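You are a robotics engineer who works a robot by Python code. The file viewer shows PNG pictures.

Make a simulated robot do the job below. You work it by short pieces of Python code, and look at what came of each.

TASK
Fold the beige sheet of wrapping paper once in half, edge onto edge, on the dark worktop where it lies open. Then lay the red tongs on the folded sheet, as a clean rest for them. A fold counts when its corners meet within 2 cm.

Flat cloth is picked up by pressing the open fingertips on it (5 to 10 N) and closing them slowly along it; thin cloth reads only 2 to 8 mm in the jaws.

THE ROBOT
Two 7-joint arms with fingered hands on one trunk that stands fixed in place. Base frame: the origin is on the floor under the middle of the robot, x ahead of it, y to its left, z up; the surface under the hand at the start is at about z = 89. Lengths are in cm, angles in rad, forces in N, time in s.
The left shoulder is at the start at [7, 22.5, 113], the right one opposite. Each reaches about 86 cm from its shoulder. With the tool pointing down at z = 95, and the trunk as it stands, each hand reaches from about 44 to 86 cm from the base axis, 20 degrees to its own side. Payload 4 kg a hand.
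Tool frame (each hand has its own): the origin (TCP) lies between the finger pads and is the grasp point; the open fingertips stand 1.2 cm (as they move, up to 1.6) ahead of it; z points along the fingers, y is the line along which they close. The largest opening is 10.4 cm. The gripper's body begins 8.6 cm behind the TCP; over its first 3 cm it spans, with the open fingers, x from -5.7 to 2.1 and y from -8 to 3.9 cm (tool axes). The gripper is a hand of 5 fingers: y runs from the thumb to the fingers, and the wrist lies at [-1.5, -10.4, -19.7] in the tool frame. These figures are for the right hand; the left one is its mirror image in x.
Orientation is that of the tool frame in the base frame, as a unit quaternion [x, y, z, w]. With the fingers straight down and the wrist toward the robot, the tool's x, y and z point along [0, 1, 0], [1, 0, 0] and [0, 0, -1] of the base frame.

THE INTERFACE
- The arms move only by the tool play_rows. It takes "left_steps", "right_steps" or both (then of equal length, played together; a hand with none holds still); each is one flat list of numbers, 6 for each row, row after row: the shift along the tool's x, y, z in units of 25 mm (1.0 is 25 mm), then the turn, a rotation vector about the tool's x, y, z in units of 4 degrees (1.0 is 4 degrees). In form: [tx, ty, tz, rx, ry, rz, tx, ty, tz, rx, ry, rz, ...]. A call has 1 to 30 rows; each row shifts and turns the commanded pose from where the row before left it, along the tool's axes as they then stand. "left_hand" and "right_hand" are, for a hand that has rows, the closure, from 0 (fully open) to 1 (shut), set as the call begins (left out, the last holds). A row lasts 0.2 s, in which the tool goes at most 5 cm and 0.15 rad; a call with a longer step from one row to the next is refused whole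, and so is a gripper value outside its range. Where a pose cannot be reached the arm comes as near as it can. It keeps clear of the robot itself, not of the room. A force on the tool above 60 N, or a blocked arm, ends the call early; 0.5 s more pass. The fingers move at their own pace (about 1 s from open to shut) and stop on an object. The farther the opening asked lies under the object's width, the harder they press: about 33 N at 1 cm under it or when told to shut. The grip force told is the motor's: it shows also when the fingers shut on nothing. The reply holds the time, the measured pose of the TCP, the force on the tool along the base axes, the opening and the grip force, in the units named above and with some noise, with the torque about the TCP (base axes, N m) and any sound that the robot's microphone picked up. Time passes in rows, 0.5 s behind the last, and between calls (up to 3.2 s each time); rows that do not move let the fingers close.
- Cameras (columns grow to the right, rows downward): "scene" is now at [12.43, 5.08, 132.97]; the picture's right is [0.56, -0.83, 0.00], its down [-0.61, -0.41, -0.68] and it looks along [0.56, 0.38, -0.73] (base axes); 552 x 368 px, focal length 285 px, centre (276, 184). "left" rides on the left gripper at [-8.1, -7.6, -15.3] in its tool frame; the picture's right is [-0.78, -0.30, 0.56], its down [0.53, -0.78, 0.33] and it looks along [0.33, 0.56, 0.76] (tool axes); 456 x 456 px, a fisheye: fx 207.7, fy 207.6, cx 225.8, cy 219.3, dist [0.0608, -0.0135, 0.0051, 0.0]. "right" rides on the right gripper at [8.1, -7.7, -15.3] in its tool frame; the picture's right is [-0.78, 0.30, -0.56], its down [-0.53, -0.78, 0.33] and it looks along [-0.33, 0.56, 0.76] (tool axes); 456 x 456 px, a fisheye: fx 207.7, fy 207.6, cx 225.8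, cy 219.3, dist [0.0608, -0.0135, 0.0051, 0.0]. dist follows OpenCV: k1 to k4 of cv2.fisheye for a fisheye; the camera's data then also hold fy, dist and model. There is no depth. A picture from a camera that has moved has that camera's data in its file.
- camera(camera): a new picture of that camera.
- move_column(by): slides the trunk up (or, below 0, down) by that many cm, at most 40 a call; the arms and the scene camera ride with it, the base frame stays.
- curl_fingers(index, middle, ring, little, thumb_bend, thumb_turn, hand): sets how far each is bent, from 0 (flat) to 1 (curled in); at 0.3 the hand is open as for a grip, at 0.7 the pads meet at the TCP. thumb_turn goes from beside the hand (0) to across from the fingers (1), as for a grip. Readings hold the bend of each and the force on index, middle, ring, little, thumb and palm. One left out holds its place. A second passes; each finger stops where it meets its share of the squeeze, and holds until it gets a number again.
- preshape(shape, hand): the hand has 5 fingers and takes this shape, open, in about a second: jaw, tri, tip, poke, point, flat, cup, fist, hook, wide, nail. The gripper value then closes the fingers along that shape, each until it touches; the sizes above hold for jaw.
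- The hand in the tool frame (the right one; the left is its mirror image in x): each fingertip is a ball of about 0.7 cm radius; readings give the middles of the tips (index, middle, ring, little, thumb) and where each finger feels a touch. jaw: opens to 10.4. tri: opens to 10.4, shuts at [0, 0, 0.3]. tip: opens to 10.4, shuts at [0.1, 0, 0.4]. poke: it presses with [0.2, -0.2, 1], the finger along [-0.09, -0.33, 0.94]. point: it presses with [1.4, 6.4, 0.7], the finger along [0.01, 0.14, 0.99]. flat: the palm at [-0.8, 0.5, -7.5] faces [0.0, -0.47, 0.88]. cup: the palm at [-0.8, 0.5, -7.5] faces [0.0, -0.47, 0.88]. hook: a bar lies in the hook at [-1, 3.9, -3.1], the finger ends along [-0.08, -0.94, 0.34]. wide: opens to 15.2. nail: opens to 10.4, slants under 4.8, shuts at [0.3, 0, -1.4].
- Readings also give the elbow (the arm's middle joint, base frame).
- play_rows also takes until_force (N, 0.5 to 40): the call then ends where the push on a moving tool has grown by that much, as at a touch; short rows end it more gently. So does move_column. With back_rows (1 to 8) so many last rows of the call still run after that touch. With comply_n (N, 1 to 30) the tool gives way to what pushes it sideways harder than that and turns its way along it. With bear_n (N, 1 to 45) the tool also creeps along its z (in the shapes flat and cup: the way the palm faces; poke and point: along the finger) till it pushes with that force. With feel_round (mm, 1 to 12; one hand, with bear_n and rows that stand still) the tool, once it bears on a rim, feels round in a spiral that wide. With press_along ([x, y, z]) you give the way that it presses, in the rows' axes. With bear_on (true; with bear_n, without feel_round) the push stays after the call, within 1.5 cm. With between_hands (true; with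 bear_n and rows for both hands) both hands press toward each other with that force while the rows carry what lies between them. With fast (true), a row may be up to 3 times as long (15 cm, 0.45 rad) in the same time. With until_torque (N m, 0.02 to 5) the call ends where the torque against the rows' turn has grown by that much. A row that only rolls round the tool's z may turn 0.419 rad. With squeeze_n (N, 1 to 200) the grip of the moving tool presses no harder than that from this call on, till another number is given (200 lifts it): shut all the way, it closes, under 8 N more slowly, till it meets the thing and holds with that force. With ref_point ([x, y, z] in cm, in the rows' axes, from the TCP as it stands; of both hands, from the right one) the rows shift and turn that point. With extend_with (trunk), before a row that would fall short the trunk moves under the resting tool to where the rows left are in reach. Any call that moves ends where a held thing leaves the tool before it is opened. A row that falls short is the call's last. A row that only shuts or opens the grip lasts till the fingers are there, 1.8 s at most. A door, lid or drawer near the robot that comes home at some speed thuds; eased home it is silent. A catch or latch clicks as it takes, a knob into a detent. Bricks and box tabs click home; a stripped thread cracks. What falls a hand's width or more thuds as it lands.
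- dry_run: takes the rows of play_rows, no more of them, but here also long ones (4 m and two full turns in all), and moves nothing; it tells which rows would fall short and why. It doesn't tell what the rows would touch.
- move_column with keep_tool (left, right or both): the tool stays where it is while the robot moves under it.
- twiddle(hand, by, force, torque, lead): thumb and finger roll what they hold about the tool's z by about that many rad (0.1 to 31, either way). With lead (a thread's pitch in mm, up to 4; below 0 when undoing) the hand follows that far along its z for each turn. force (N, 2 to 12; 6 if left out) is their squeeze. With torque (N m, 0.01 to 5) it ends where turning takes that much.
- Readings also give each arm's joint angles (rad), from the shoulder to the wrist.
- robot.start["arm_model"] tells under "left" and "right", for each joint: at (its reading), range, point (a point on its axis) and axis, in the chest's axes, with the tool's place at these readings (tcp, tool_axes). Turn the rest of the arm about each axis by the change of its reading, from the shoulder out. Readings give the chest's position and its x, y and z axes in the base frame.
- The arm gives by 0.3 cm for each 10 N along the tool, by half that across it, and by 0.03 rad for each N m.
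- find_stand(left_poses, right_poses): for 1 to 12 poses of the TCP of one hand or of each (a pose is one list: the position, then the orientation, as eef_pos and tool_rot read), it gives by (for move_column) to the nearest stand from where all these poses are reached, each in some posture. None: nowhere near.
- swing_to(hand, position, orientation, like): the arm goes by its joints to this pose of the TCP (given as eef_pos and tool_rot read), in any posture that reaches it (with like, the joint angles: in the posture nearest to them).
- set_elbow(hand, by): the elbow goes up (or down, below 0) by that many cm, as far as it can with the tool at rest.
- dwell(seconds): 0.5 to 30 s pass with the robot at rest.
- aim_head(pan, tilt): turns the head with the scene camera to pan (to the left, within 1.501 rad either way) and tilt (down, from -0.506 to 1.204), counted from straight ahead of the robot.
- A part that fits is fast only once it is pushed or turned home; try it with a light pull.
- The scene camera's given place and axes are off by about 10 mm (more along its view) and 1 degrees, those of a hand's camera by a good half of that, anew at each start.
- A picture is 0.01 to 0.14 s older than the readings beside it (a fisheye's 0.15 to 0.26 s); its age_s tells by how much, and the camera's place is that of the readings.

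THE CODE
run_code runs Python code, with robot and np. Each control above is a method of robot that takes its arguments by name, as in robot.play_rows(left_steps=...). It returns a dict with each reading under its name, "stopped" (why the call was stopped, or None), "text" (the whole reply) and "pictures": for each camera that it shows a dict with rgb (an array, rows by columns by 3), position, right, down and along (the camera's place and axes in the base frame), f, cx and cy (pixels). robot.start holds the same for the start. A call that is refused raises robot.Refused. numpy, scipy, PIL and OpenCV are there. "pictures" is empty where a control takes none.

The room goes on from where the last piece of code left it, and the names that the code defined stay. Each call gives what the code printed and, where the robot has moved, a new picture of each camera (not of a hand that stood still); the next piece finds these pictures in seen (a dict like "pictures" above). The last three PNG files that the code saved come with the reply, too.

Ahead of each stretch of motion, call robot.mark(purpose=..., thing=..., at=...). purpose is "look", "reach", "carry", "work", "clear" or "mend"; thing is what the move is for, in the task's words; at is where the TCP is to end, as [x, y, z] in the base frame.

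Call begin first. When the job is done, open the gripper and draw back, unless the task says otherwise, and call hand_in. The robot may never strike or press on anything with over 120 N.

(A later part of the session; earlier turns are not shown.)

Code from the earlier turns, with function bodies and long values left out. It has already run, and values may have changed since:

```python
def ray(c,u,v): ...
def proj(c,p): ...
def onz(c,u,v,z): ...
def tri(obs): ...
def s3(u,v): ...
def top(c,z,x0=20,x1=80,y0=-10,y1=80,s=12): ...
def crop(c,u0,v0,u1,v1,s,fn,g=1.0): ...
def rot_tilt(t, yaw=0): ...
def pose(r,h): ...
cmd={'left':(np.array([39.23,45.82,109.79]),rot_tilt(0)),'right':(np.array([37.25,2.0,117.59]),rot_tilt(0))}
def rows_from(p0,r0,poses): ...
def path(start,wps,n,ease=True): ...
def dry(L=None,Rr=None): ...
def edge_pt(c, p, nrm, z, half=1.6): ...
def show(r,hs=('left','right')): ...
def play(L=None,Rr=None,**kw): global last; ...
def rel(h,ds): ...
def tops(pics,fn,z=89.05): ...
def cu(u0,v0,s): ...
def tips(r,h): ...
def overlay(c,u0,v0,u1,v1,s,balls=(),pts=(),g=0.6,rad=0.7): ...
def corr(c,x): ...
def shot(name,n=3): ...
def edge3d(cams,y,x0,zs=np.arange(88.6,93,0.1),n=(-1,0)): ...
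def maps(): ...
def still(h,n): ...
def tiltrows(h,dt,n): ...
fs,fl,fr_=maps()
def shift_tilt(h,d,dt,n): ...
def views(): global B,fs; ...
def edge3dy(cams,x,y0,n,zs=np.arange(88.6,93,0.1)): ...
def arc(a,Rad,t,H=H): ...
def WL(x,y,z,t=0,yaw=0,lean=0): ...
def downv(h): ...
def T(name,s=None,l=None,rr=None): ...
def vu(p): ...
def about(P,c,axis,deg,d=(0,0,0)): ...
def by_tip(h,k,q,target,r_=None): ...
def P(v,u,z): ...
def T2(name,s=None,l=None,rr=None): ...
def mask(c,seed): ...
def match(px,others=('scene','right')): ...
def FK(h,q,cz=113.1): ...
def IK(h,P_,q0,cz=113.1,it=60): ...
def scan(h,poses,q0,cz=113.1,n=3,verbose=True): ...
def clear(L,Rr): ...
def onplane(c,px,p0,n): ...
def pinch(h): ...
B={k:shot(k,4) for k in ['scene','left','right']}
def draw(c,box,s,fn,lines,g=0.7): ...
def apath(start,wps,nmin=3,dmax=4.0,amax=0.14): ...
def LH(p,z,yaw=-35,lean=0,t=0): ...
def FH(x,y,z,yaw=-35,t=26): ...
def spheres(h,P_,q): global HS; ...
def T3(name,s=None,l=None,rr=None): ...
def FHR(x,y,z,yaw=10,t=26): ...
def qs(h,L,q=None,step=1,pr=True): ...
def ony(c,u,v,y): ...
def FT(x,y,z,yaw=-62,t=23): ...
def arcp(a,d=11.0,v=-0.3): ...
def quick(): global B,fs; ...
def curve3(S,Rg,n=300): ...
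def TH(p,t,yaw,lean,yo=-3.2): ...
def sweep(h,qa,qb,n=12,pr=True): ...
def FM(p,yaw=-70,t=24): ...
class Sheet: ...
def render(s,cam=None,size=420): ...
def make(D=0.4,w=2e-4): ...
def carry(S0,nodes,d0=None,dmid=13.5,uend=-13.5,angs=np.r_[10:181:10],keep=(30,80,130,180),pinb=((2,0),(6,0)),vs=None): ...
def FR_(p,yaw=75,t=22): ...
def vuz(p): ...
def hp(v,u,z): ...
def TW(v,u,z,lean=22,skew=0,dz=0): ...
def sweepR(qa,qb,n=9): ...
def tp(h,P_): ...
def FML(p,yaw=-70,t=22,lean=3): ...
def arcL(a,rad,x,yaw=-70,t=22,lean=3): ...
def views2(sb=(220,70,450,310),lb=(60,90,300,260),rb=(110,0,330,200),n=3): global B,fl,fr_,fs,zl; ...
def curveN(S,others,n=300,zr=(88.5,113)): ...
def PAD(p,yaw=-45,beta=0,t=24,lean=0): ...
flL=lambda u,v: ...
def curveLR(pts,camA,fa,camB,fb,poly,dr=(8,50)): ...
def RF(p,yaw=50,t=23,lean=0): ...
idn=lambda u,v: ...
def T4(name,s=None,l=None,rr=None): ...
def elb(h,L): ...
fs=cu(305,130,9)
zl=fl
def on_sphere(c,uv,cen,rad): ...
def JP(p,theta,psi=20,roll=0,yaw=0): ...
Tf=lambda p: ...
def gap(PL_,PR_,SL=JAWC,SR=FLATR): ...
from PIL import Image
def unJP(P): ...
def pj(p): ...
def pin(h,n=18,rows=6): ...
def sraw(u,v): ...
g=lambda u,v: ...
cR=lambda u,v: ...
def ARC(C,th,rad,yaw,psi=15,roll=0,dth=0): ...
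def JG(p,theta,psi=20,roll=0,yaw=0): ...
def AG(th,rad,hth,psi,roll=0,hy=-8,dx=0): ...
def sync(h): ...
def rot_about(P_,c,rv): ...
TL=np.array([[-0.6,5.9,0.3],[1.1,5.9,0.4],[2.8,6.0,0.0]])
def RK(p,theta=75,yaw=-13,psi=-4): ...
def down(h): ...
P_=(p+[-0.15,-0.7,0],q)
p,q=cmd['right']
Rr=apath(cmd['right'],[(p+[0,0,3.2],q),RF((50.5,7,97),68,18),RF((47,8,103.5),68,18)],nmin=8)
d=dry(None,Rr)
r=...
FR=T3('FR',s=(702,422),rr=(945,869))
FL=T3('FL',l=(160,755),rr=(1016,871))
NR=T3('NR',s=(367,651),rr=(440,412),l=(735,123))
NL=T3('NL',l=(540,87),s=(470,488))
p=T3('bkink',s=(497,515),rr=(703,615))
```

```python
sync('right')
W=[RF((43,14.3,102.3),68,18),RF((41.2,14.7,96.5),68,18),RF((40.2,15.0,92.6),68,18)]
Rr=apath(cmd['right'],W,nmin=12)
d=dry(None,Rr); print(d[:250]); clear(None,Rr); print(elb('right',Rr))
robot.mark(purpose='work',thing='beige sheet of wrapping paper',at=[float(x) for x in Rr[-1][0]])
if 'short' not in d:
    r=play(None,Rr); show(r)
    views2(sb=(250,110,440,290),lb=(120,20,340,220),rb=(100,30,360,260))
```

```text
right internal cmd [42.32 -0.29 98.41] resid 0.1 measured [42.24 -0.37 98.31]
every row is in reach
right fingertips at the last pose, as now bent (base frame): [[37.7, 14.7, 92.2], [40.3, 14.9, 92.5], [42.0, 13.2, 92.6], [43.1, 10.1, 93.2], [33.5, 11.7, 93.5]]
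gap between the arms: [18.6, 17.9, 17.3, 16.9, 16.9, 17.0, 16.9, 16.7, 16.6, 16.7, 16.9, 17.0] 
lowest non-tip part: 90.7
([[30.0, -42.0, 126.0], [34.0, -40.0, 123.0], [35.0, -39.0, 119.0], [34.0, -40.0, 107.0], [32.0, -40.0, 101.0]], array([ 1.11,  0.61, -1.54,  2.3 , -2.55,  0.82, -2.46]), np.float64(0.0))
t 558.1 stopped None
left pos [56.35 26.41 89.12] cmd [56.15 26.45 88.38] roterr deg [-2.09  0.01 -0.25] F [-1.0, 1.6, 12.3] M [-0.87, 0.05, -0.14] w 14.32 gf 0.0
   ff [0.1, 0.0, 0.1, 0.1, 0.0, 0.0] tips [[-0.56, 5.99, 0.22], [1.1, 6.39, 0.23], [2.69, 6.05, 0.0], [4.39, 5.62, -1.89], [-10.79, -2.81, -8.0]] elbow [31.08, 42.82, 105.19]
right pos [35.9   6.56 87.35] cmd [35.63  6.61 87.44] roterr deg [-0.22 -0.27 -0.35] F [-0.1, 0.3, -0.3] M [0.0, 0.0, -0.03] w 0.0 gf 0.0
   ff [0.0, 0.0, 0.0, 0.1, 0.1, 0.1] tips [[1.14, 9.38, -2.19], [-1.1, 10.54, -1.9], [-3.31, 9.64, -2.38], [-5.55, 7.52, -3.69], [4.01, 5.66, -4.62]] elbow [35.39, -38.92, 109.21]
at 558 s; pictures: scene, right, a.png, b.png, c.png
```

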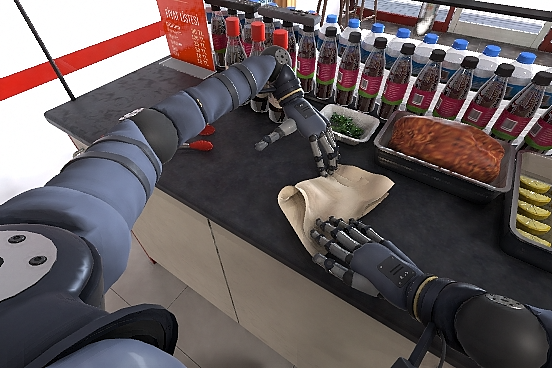

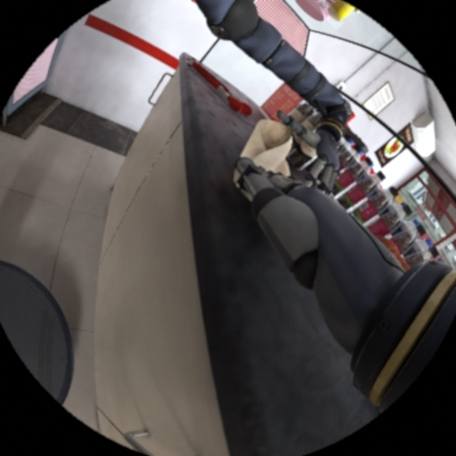

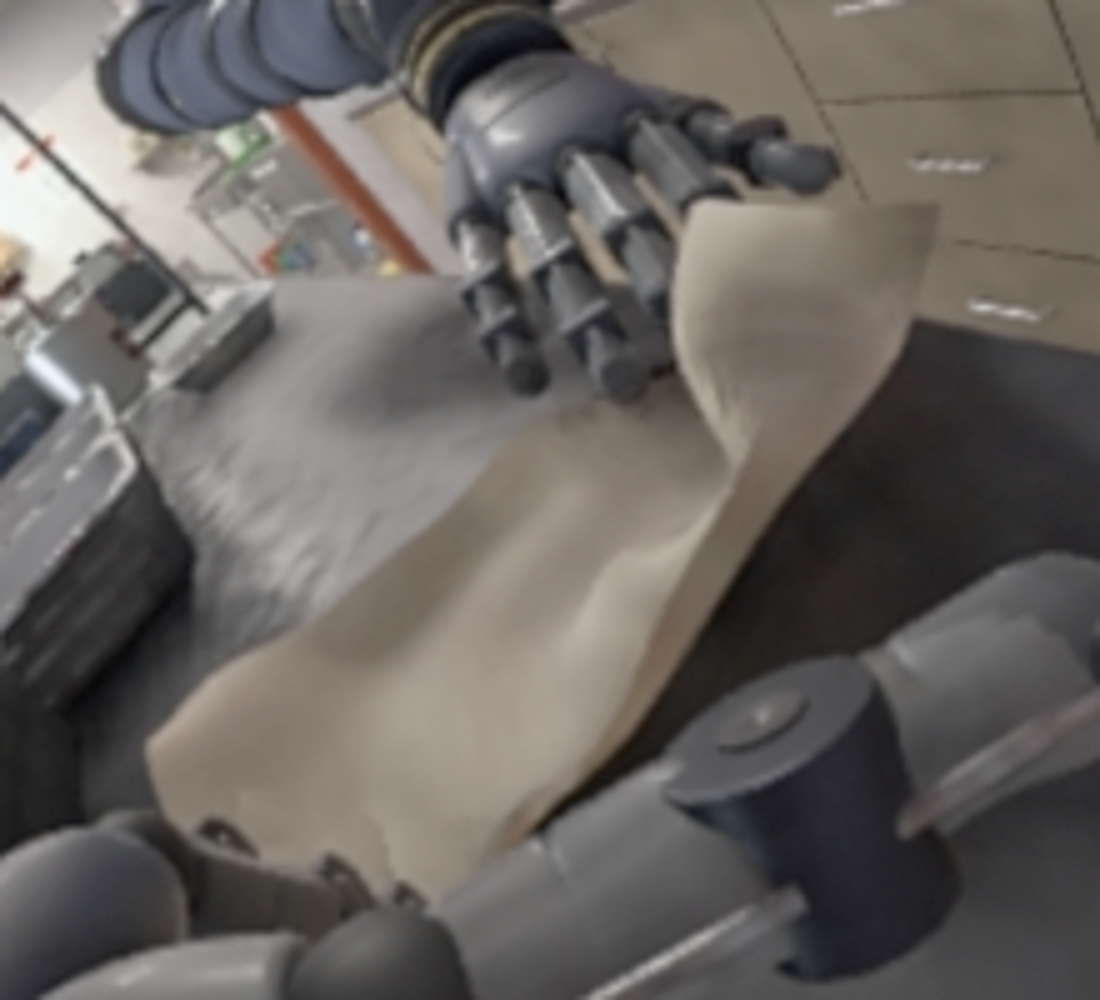

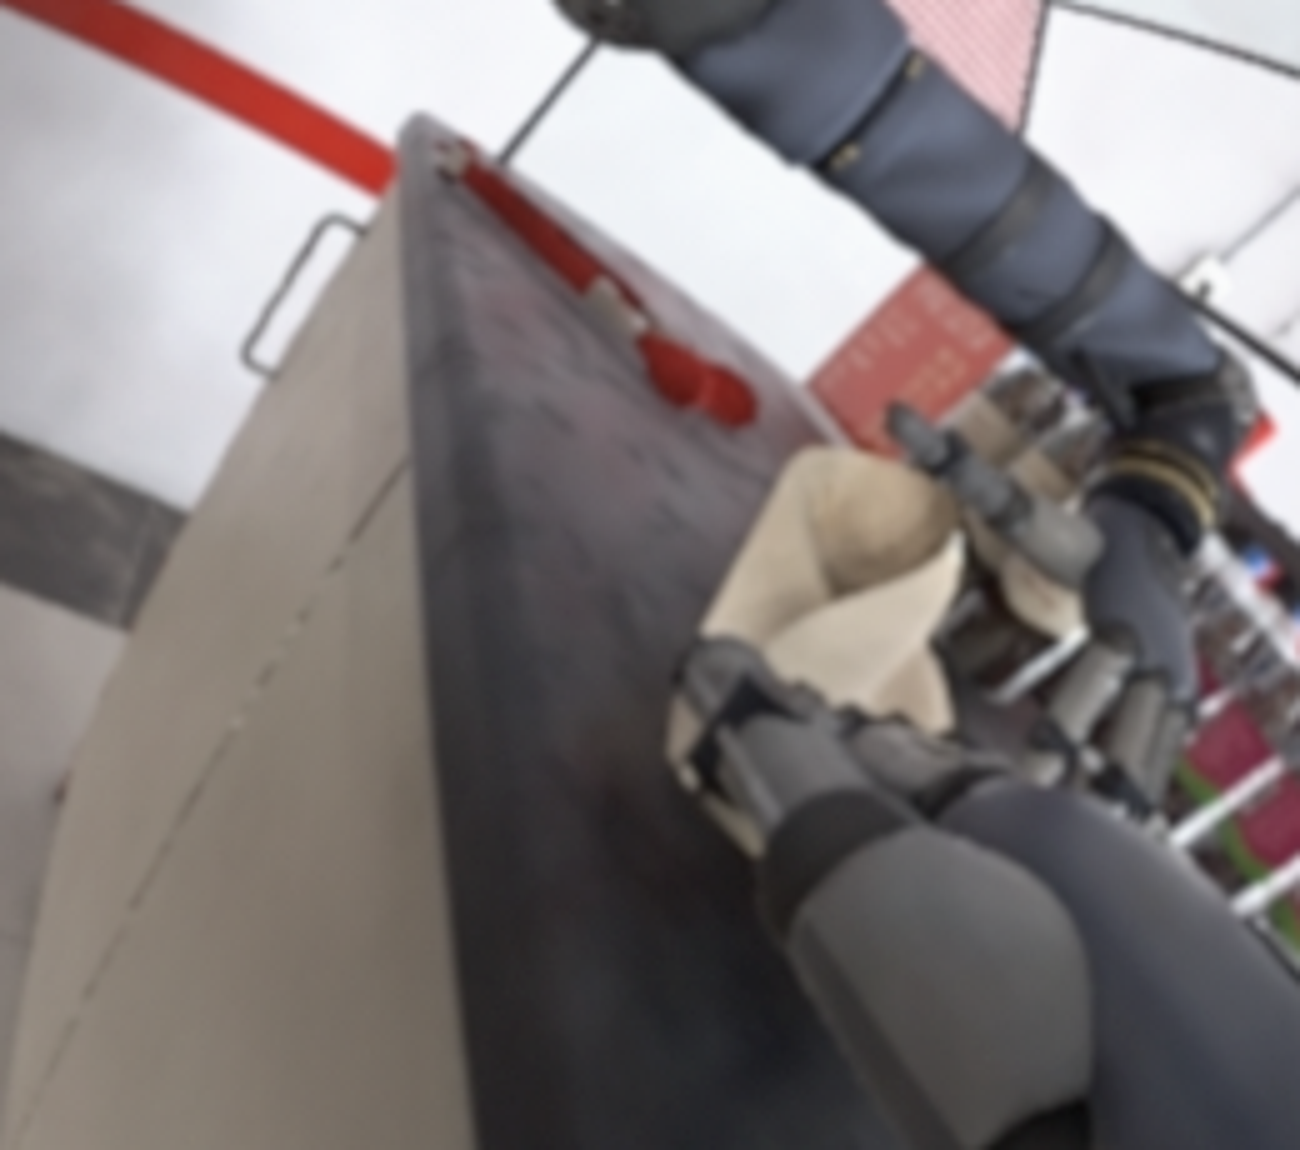

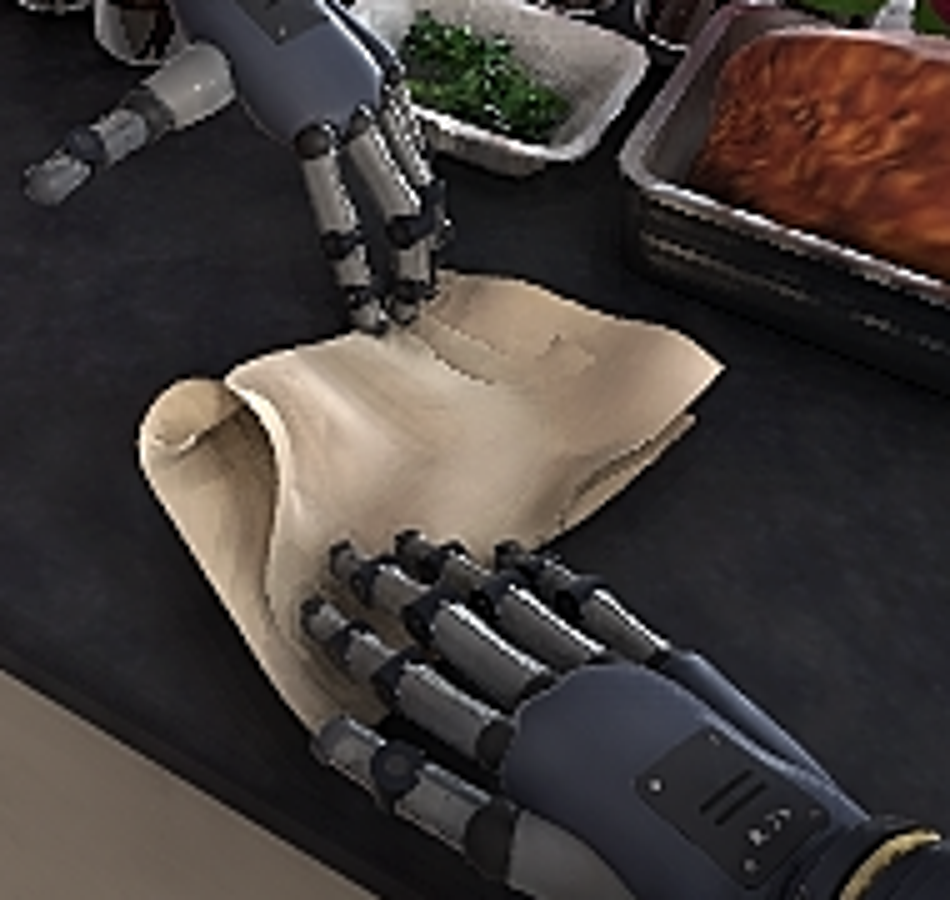

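```python
crop(B['scene'],290,205,345,275,14,'c.png',0.7); z2=cu(290,205,14)
crop(B['right'],220,110,300,215,10,'b.png',0.7); z3=cu(220,110,10)
print(np.round(tips(r,'right'),1))
p=T3('nf',s=(140,440),rr=(805,452),l=(938,205)); 
p=T3('k2',s=(228,385),l=(700,200)); print(pj(p))
FL=T3('FL',s=(725,368),l=(145,745)); 
print([np.round(onz(B['scene'],*fs(695,417),z),1) for z in (90,90.7)])
print([np.round(onz(B['right'],*fr_(675,770),z),1) for z in (89.3,90,91)])
print([np.round(onz(B['scene'],*fs(*uv),z),1) for uv in [(310,735),(385,718)] for z in (89.5,90.5)])
```

```text
[[38.  14.6 92.3]
 [40.5 14.9 92.4]
 [42.1 13.1 92.6]
 [43.3 10.  93.2]
 [33.7 11.8 93.5]]
nf [38.8 22.8 95.6] err 1.0
k2 [41.6 20.8 97.4] err 2.2
[[233, 382], [711, 199], [951, 499]]
FL [58.3  6.7 91.8] err 1.8
[array([56.5,  7. , 90. ]), array([55.8,  7. , 90.7])]
[array([37.5, 15.6, 89.3]), array([36.6, 14.5, 90. ]), array([35.2, 12.8, 91. ])]
[array([35.2, 13.4, 89.5]), array([34.7, 13.2, 90.5]), array([37.3, 11.5, 89.5]), array([36.7, 11.4, 90.5])]
at 558 s; pictures: c.png, b.png
```

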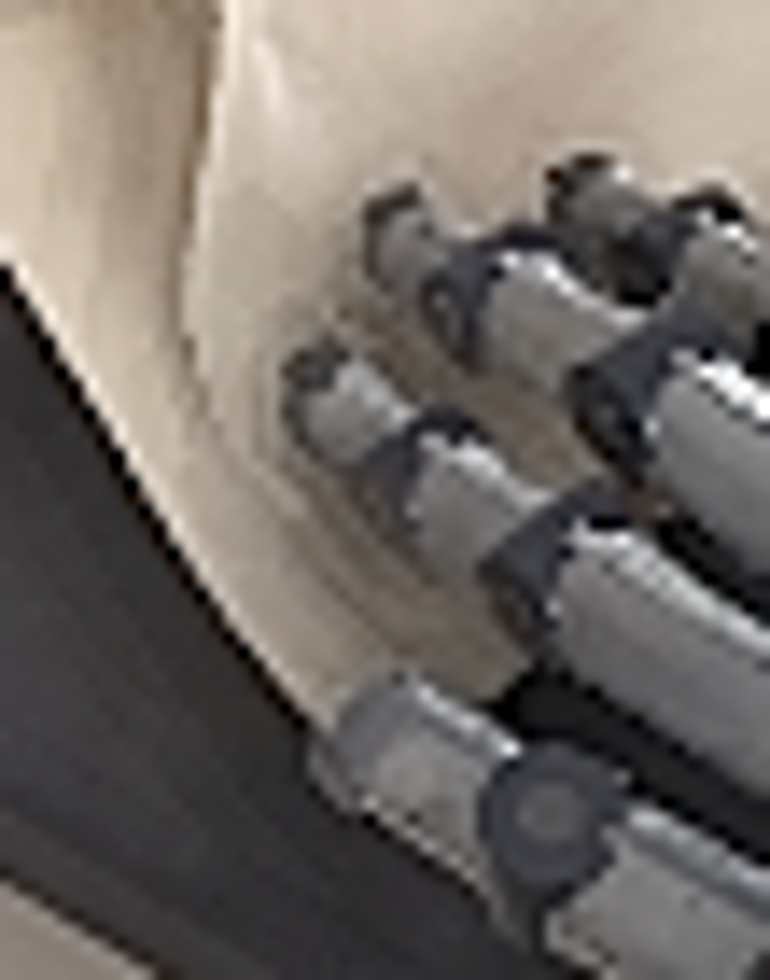

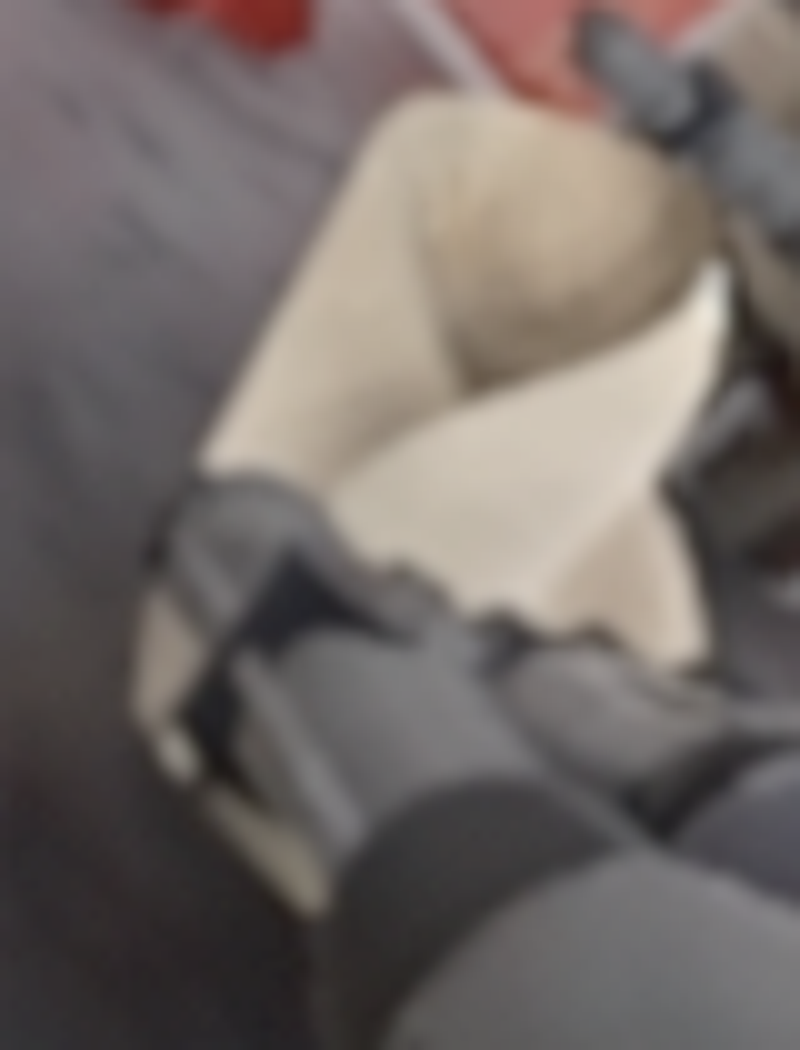

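```python
Rr=apath(cmd['right'],[RF((39.8,15.1,90.1),68,18)],nmin=4)
d=dry(None,Rr); print(d[:100])
if 'short' not in d:
    r=play(None,Rr); r=pin('right',22,9); sync('right'); show(r); print(np.round(tips(r,'right'),1))
    views2(sb=(250,110,440,290),lb=(120,20,340,220),rb=(100,30,360,260))
```

```text
every row is in reach
right fingertips at the last pose, as now bent (base frame): [[37.3, 14.8, 89.
right internal cmd [35.26  6.62 82.2 ] resid 0.1 measured [35.43  6.9  83.56]
t 562.4 stopped None
left pos [56.29 26.38 89.16] cmd [56.15 26.45 88.38] roterr deg [-1.85 -0.01 -0.01] F [0.6, 1.0, 12.6] M [-0.88, 0.04, 0.01] w 14.32 gf 0.1
   ff [0.0, 0.0, 0.1, 0.1, 0.0, 0.0] tips [[-0.6, 5.91, 0.36], [1.14, 6.32, 0.24], [2.69, 6.05, 0.0], [4.39, 5.62, -1.89], [-10.79, -2.81, -8.0]] elbow [31.06, 43.16, 105.14]
right pos [35.43  6.9  83.56] cmd [35.26  6.62 82.2 ] roterr deg [ 3.24 -2.   -0.42] F [3.3, 1.8, 22.3] M [1.61, -0.75, -0.29] w 0.0 gf 0.1
   ff [0.0, 0.3, 0.0, 0.0, 0.0, 0.0] tips [[1.02, 9.84, -2.7], [-1.13, 10.81, -2.15], [-3.26, 9.88, -2.61], [-5.55, 7.52, -3.69], [4.01, 5.66, -4.62]] elbow [32.87, -40.03, 103.0]
[[37.5 14.8 89.7]
 [39.9 15.  89.6]
 [41.5 13.3 89.7]
 [42.6 10.  89.8]
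 [33.  11.7 89.9]]
at 562 s; pictures: scene, right, a.png, b.png, c.png
```

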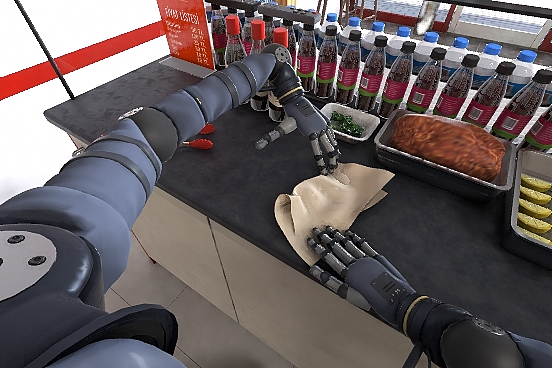

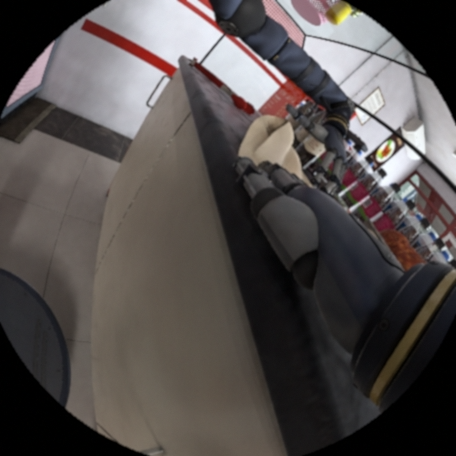

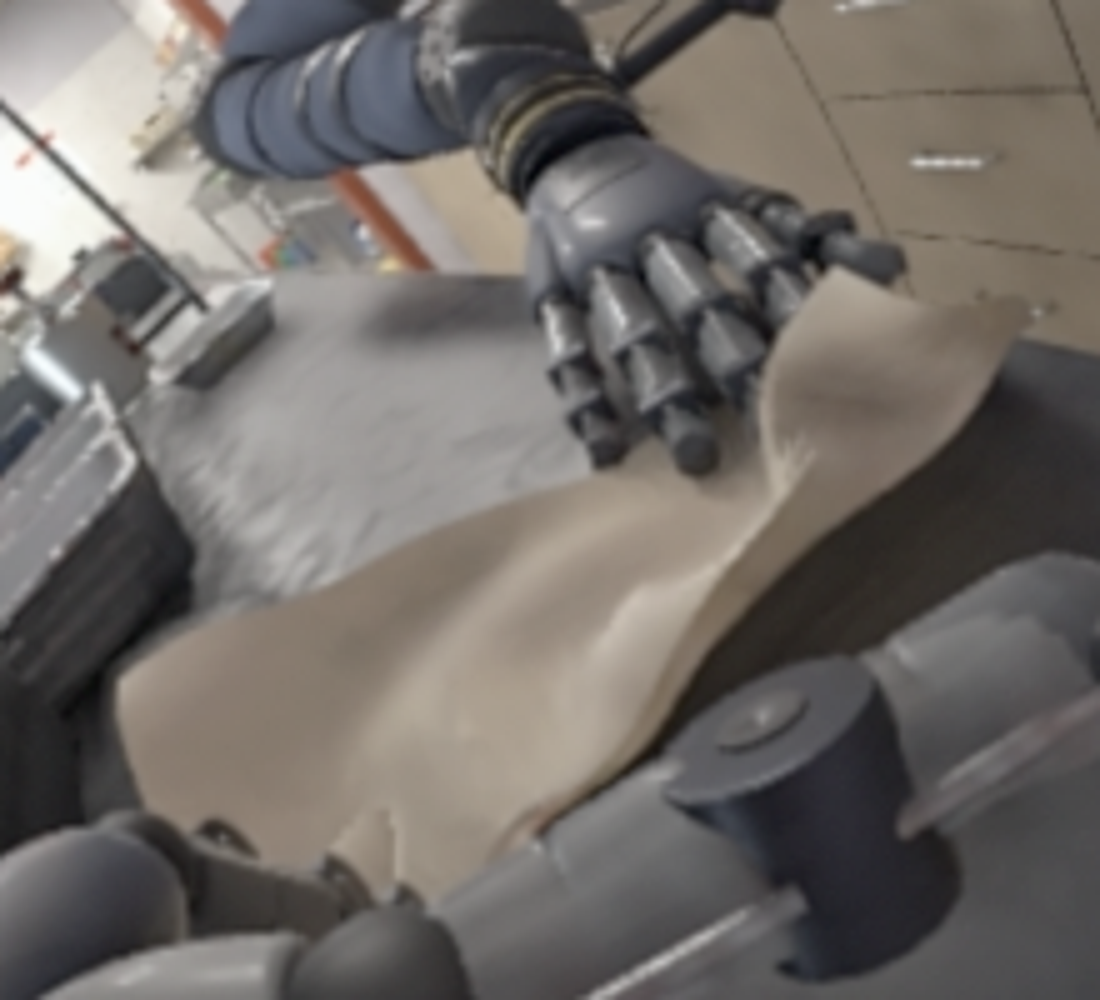

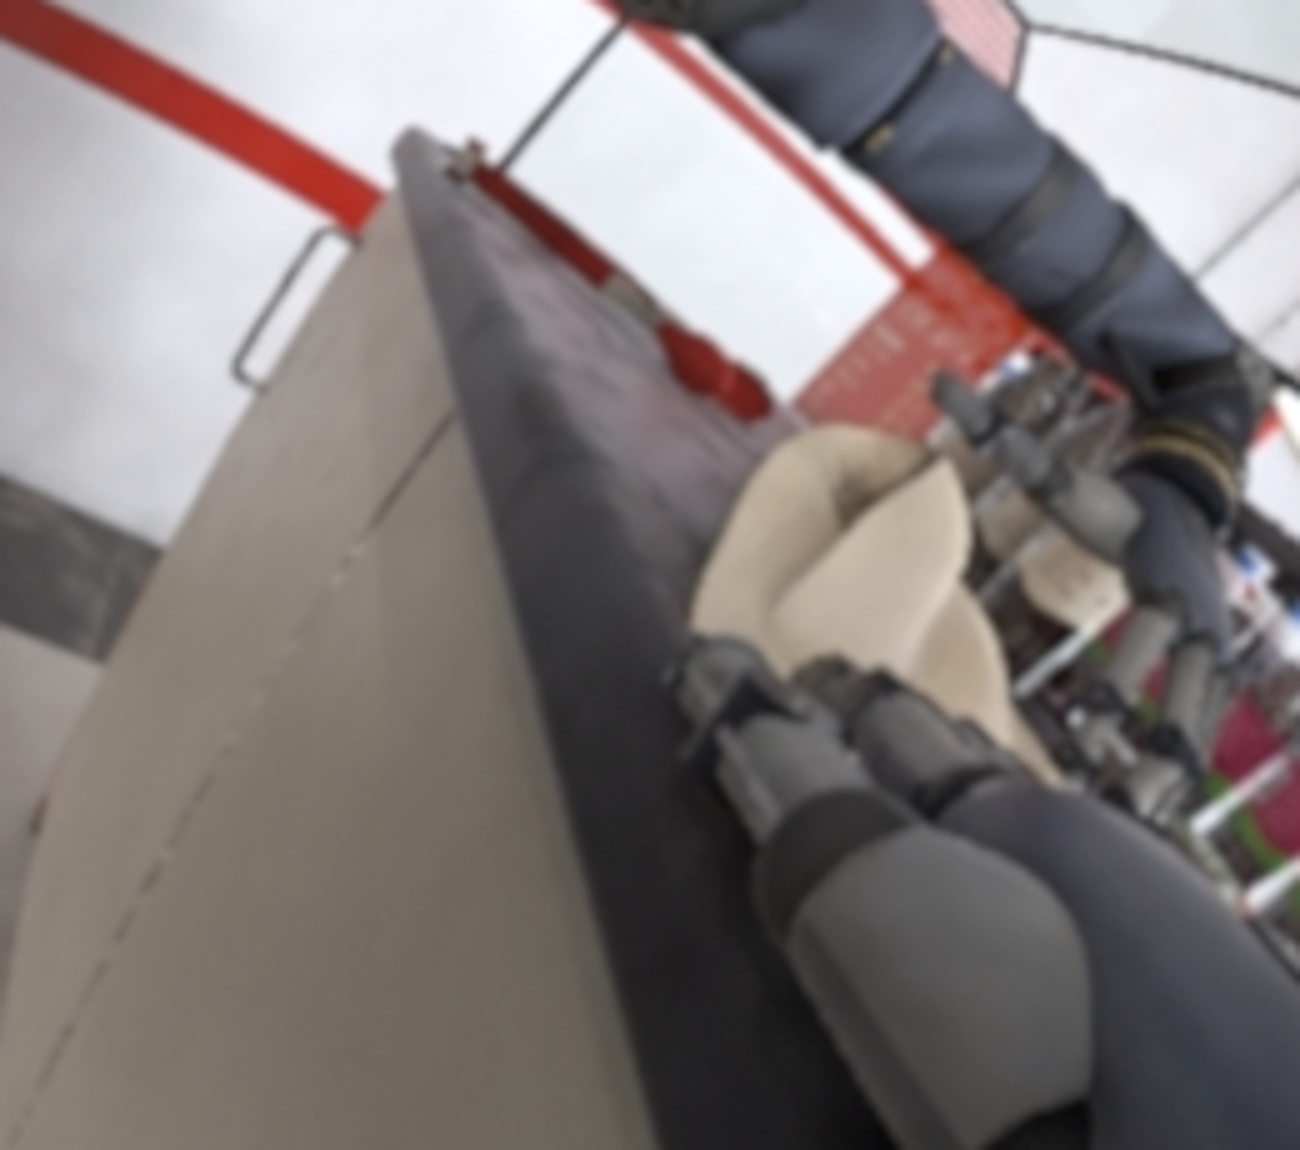

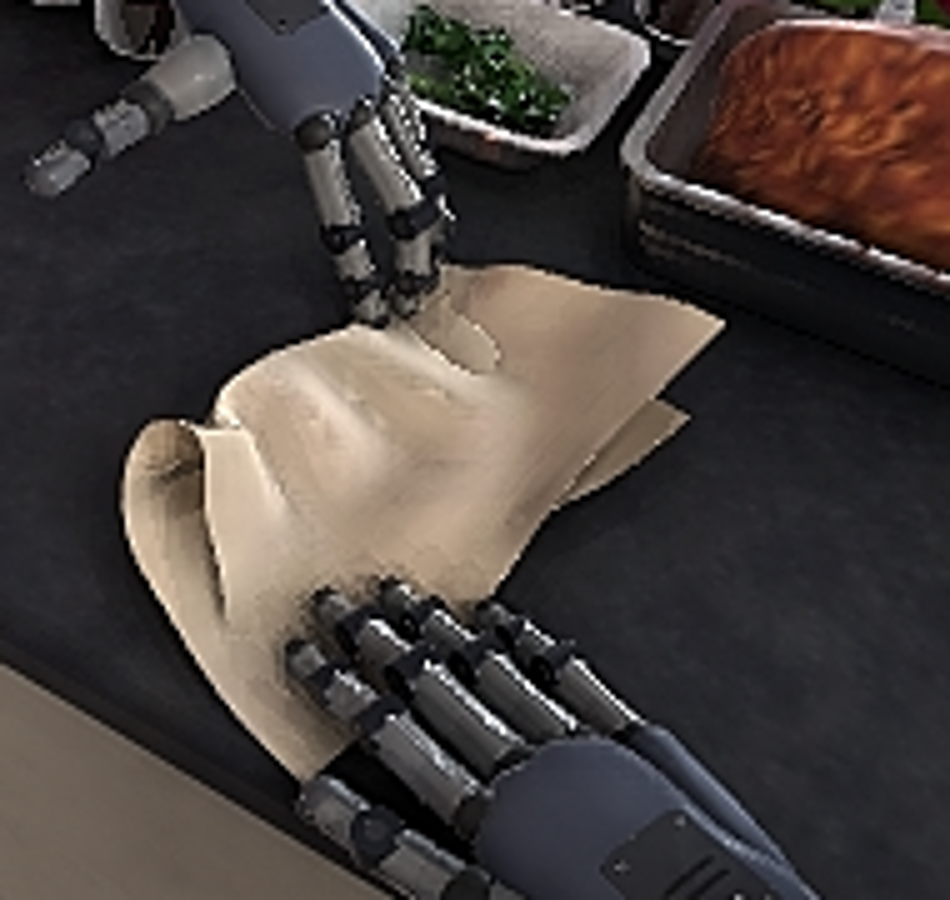

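```python
import inspect
print(cmd)
views2((250,110,440,290),(130,130,330,330),(130,130,330,330))
```

```text
{'left': (array([56.15, 26.45, 88.38]), Rotation.from_matrix(array([[ 0.97, -0.22, -0.07],
                            [-0.23, -0.97, -0.09],
                            [-0.05,  0.1 , -0.99]]))), 'right': (array([35.26,  6.62, 82.2 ]), Rotation.from_matrix(array([[-0.93,  0.36,  0.12],
                            [ 0.37,  0.88,  0.29],
                            [ 0.  ,  0.31, -0.95]])))}
at 562 s; pictures: a.png, b.png, c.png
```

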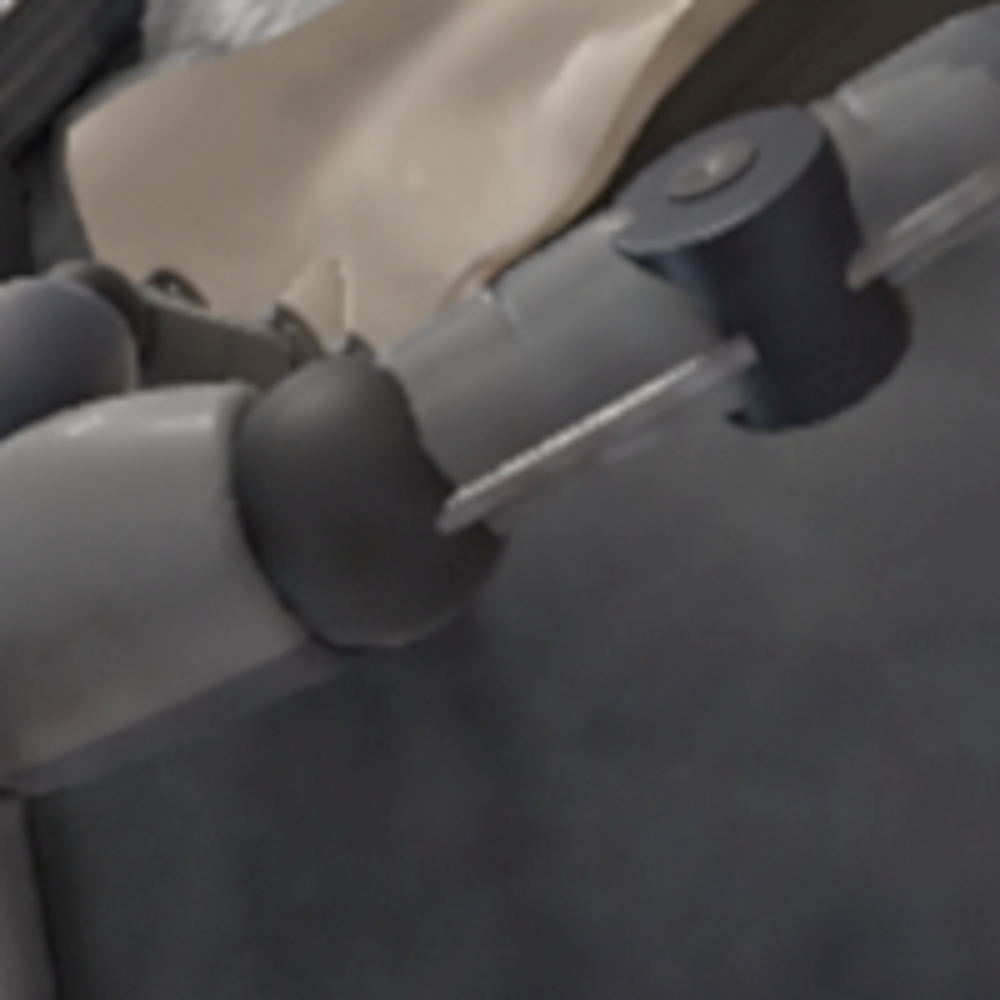

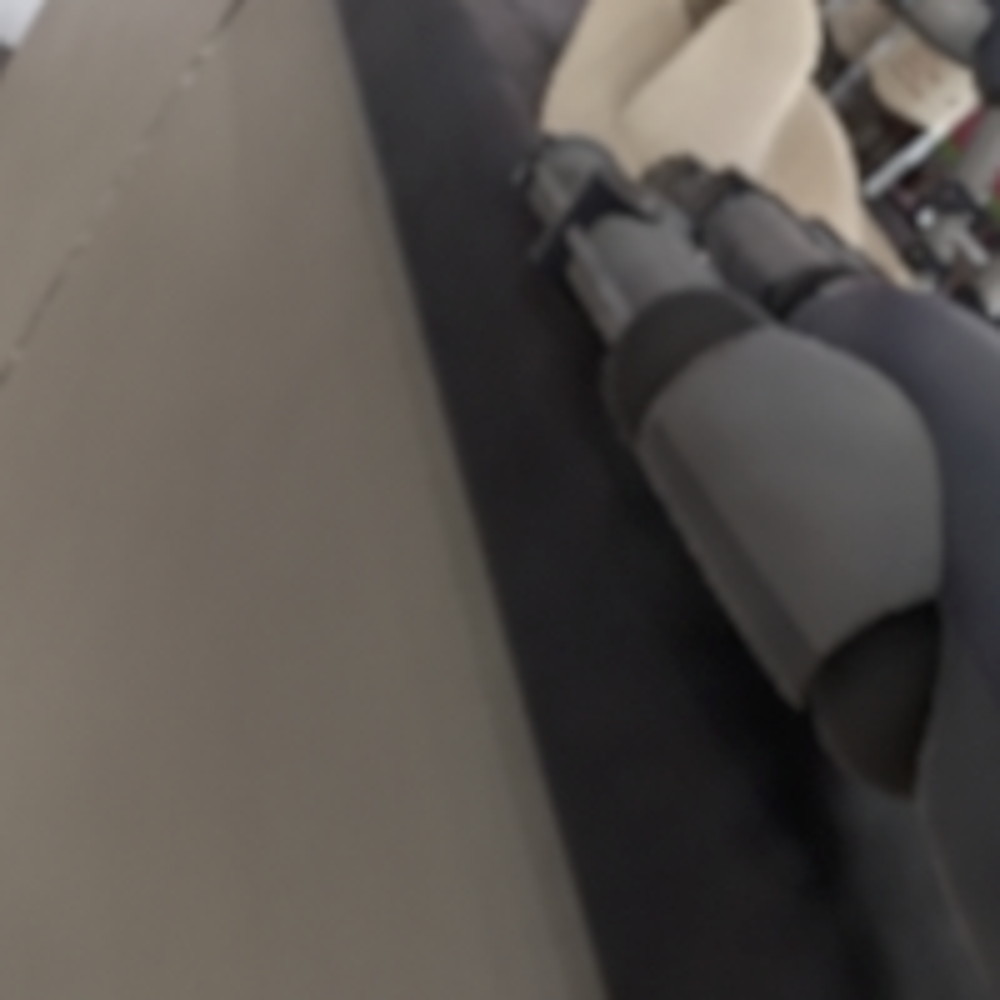

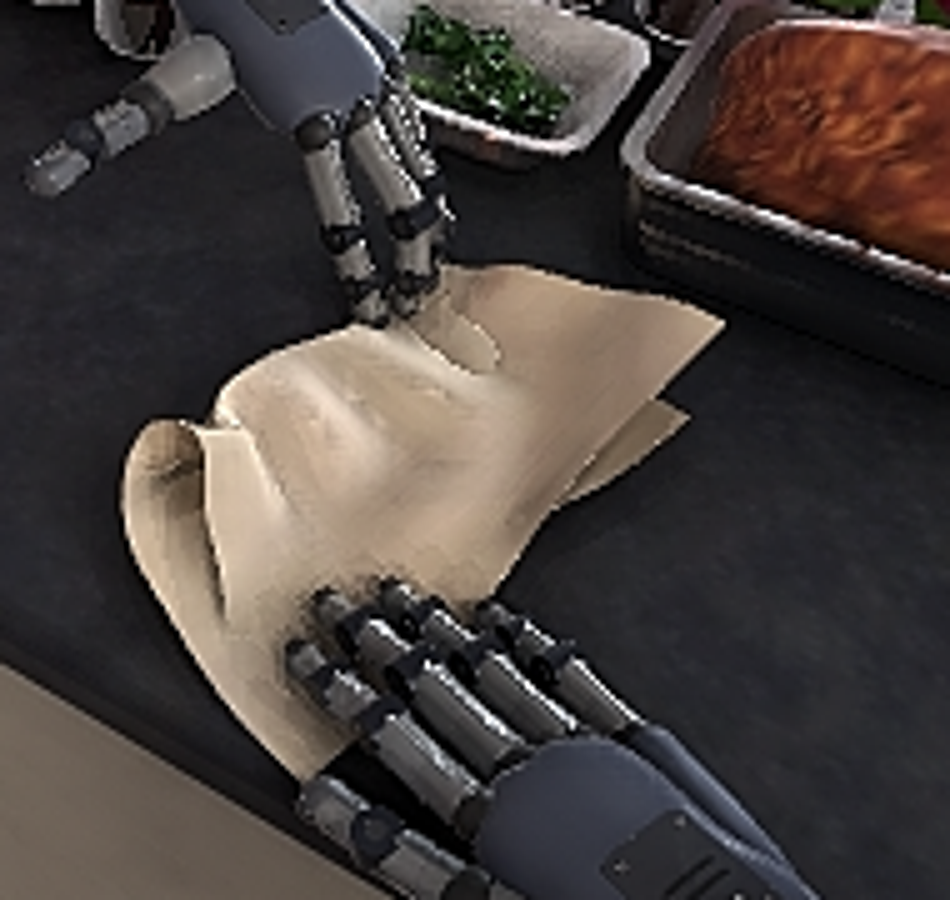

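```python
crop(B['left'],0,0,456,456,2,'a.png',0.8); crop(B['right'],60,0,340,200,4,'b.png',0.8); crop(B['scene'],0,0,552,368,2,'c.png',1.0)
show(r)
print(tips(r,'left'),tips(r,'right'))
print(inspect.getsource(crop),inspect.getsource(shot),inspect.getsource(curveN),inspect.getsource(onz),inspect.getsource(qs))
print(TL)
```

```text
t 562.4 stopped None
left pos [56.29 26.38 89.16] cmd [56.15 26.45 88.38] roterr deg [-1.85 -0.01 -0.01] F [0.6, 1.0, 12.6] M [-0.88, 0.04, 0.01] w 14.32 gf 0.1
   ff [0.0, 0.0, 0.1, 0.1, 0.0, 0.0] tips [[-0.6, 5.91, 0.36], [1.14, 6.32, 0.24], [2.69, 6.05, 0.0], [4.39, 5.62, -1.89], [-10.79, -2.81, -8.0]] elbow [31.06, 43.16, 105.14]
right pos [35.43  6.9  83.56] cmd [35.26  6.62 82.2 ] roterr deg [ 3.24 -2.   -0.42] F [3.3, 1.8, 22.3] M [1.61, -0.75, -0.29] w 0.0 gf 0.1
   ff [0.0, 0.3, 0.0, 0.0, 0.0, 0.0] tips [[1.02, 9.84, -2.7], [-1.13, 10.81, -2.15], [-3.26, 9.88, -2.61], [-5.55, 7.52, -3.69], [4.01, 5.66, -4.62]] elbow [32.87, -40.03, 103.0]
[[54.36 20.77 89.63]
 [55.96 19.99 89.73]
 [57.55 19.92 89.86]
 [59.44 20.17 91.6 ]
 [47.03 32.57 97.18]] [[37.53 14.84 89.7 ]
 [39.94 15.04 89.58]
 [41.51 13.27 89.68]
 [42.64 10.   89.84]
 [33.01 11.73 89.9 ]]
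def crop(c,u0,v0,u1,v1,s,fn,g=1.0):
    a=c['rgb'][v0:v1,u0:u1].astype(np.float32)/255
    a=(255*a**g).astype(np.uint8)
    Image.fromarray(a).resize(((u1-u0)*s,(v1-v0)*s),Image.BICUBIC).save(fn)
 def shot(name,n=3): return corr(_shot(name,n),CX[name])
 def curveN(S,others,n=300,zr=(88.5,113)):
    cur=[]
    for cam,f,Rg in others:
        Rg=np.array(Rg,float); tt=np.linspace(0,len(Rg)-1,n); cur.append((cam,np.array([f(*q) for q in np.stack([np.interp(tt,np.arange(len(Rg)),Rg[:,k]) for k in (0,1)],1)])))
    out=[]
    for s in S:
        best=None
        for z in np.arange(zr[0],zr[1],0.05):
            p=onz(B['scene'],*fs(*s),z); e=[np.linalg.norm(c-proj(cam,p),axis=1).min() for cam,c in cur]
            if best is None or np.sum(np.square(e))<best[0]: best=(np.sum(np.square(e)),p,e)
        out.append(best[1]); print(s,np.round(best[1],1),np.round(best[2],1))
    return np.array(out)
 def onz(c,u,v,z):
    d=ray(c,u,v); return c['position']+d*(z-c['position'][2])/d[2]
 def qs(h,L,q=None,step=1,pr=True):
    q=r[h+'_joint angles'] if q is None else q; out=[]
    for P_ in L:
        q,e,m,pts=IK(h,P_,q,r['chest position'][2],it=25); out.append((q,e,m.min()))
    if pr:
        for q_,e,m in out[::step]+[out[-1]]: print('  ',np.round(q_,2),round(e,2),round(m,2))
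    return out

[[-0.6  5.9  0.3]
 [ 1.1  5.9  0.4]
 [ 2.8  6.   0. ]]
at 562 s; pictures: a.png, b.png, c.png
```

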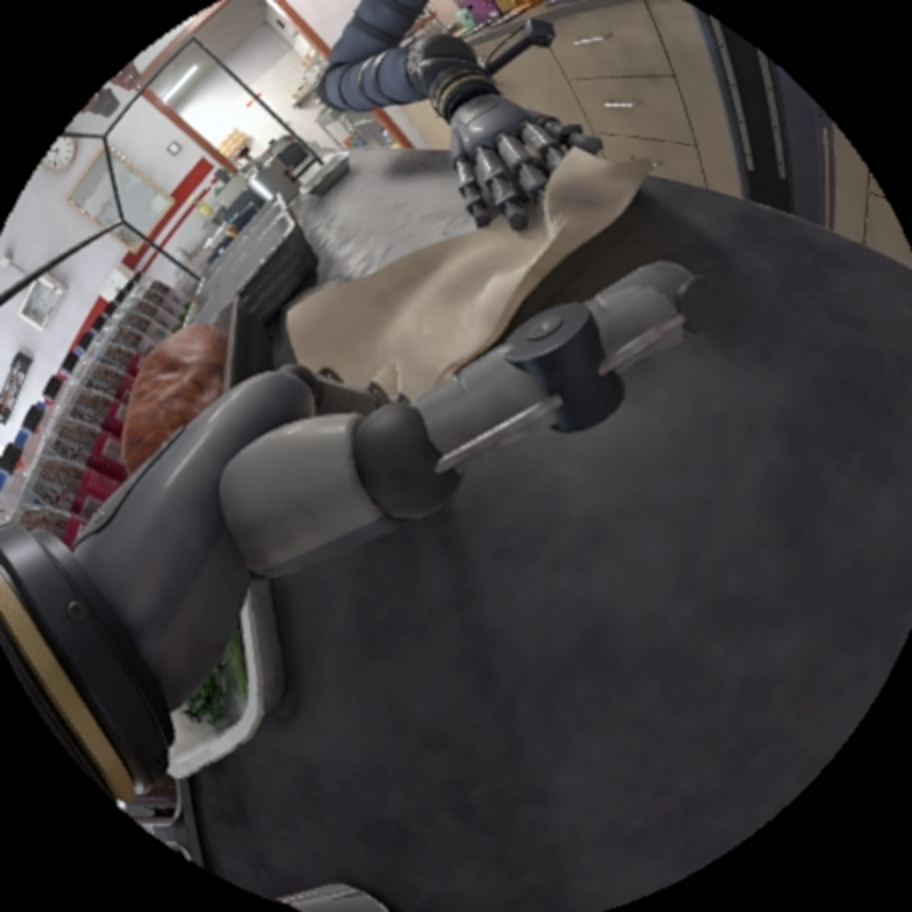

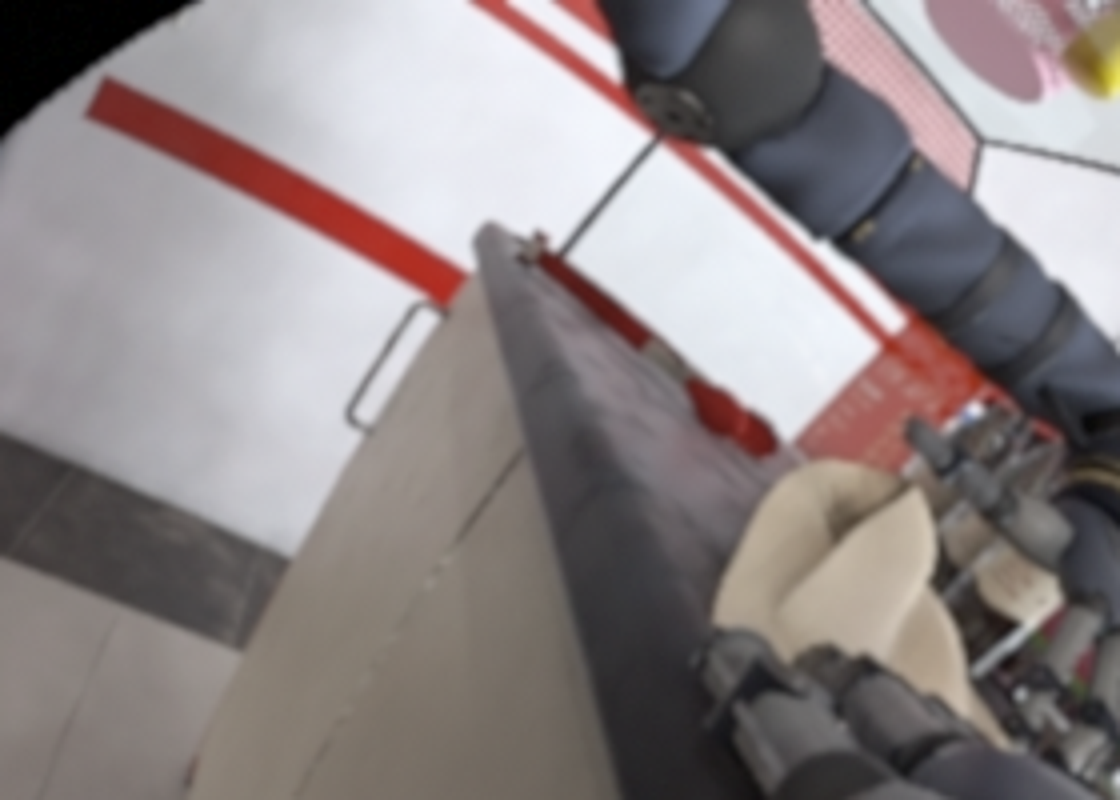

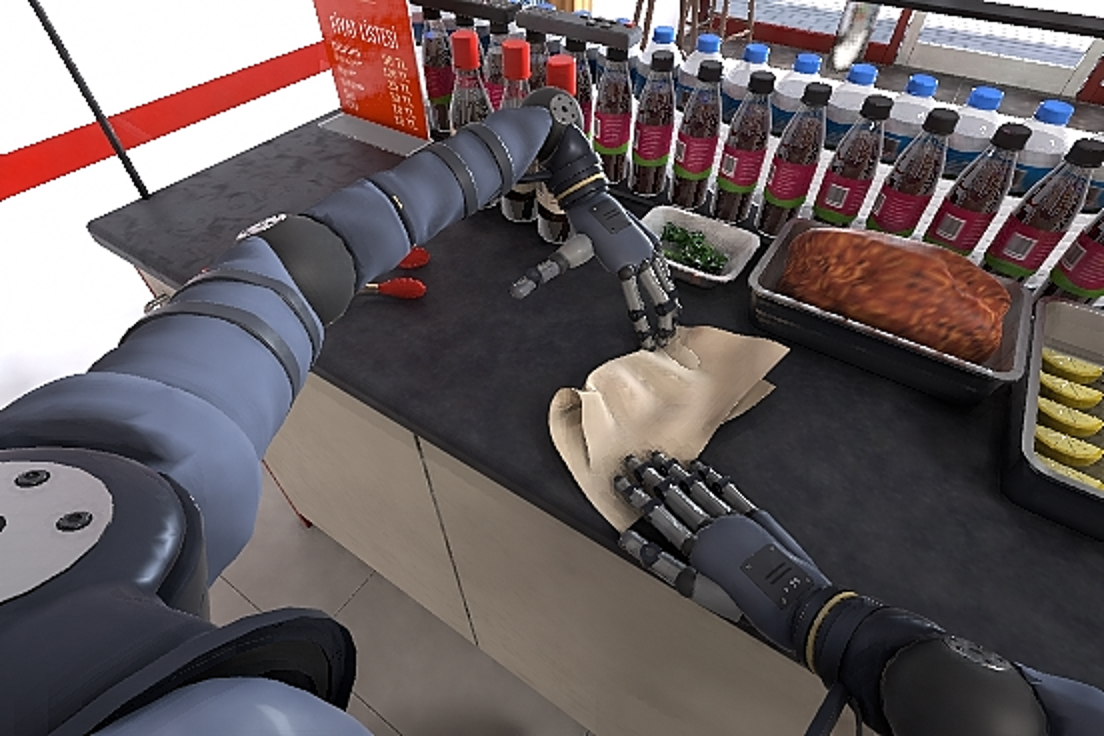

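```python
c=shot('scene',8)
a=c['rgb'][185:275,265:355].astype(np.float32)
g=a.mean(2); g2=np.clip((g-110)/(215-110),0,1)
Image.fromarray((g2*255).astype(np.uint8)).resize((990,990),Image.BICUBIC).save('a.png')
Image.fromarray(top(c,89.3,28,66,0,34,26)).save('b.png')
```

```text
at 562 s; pictures: a.png, b.png
```

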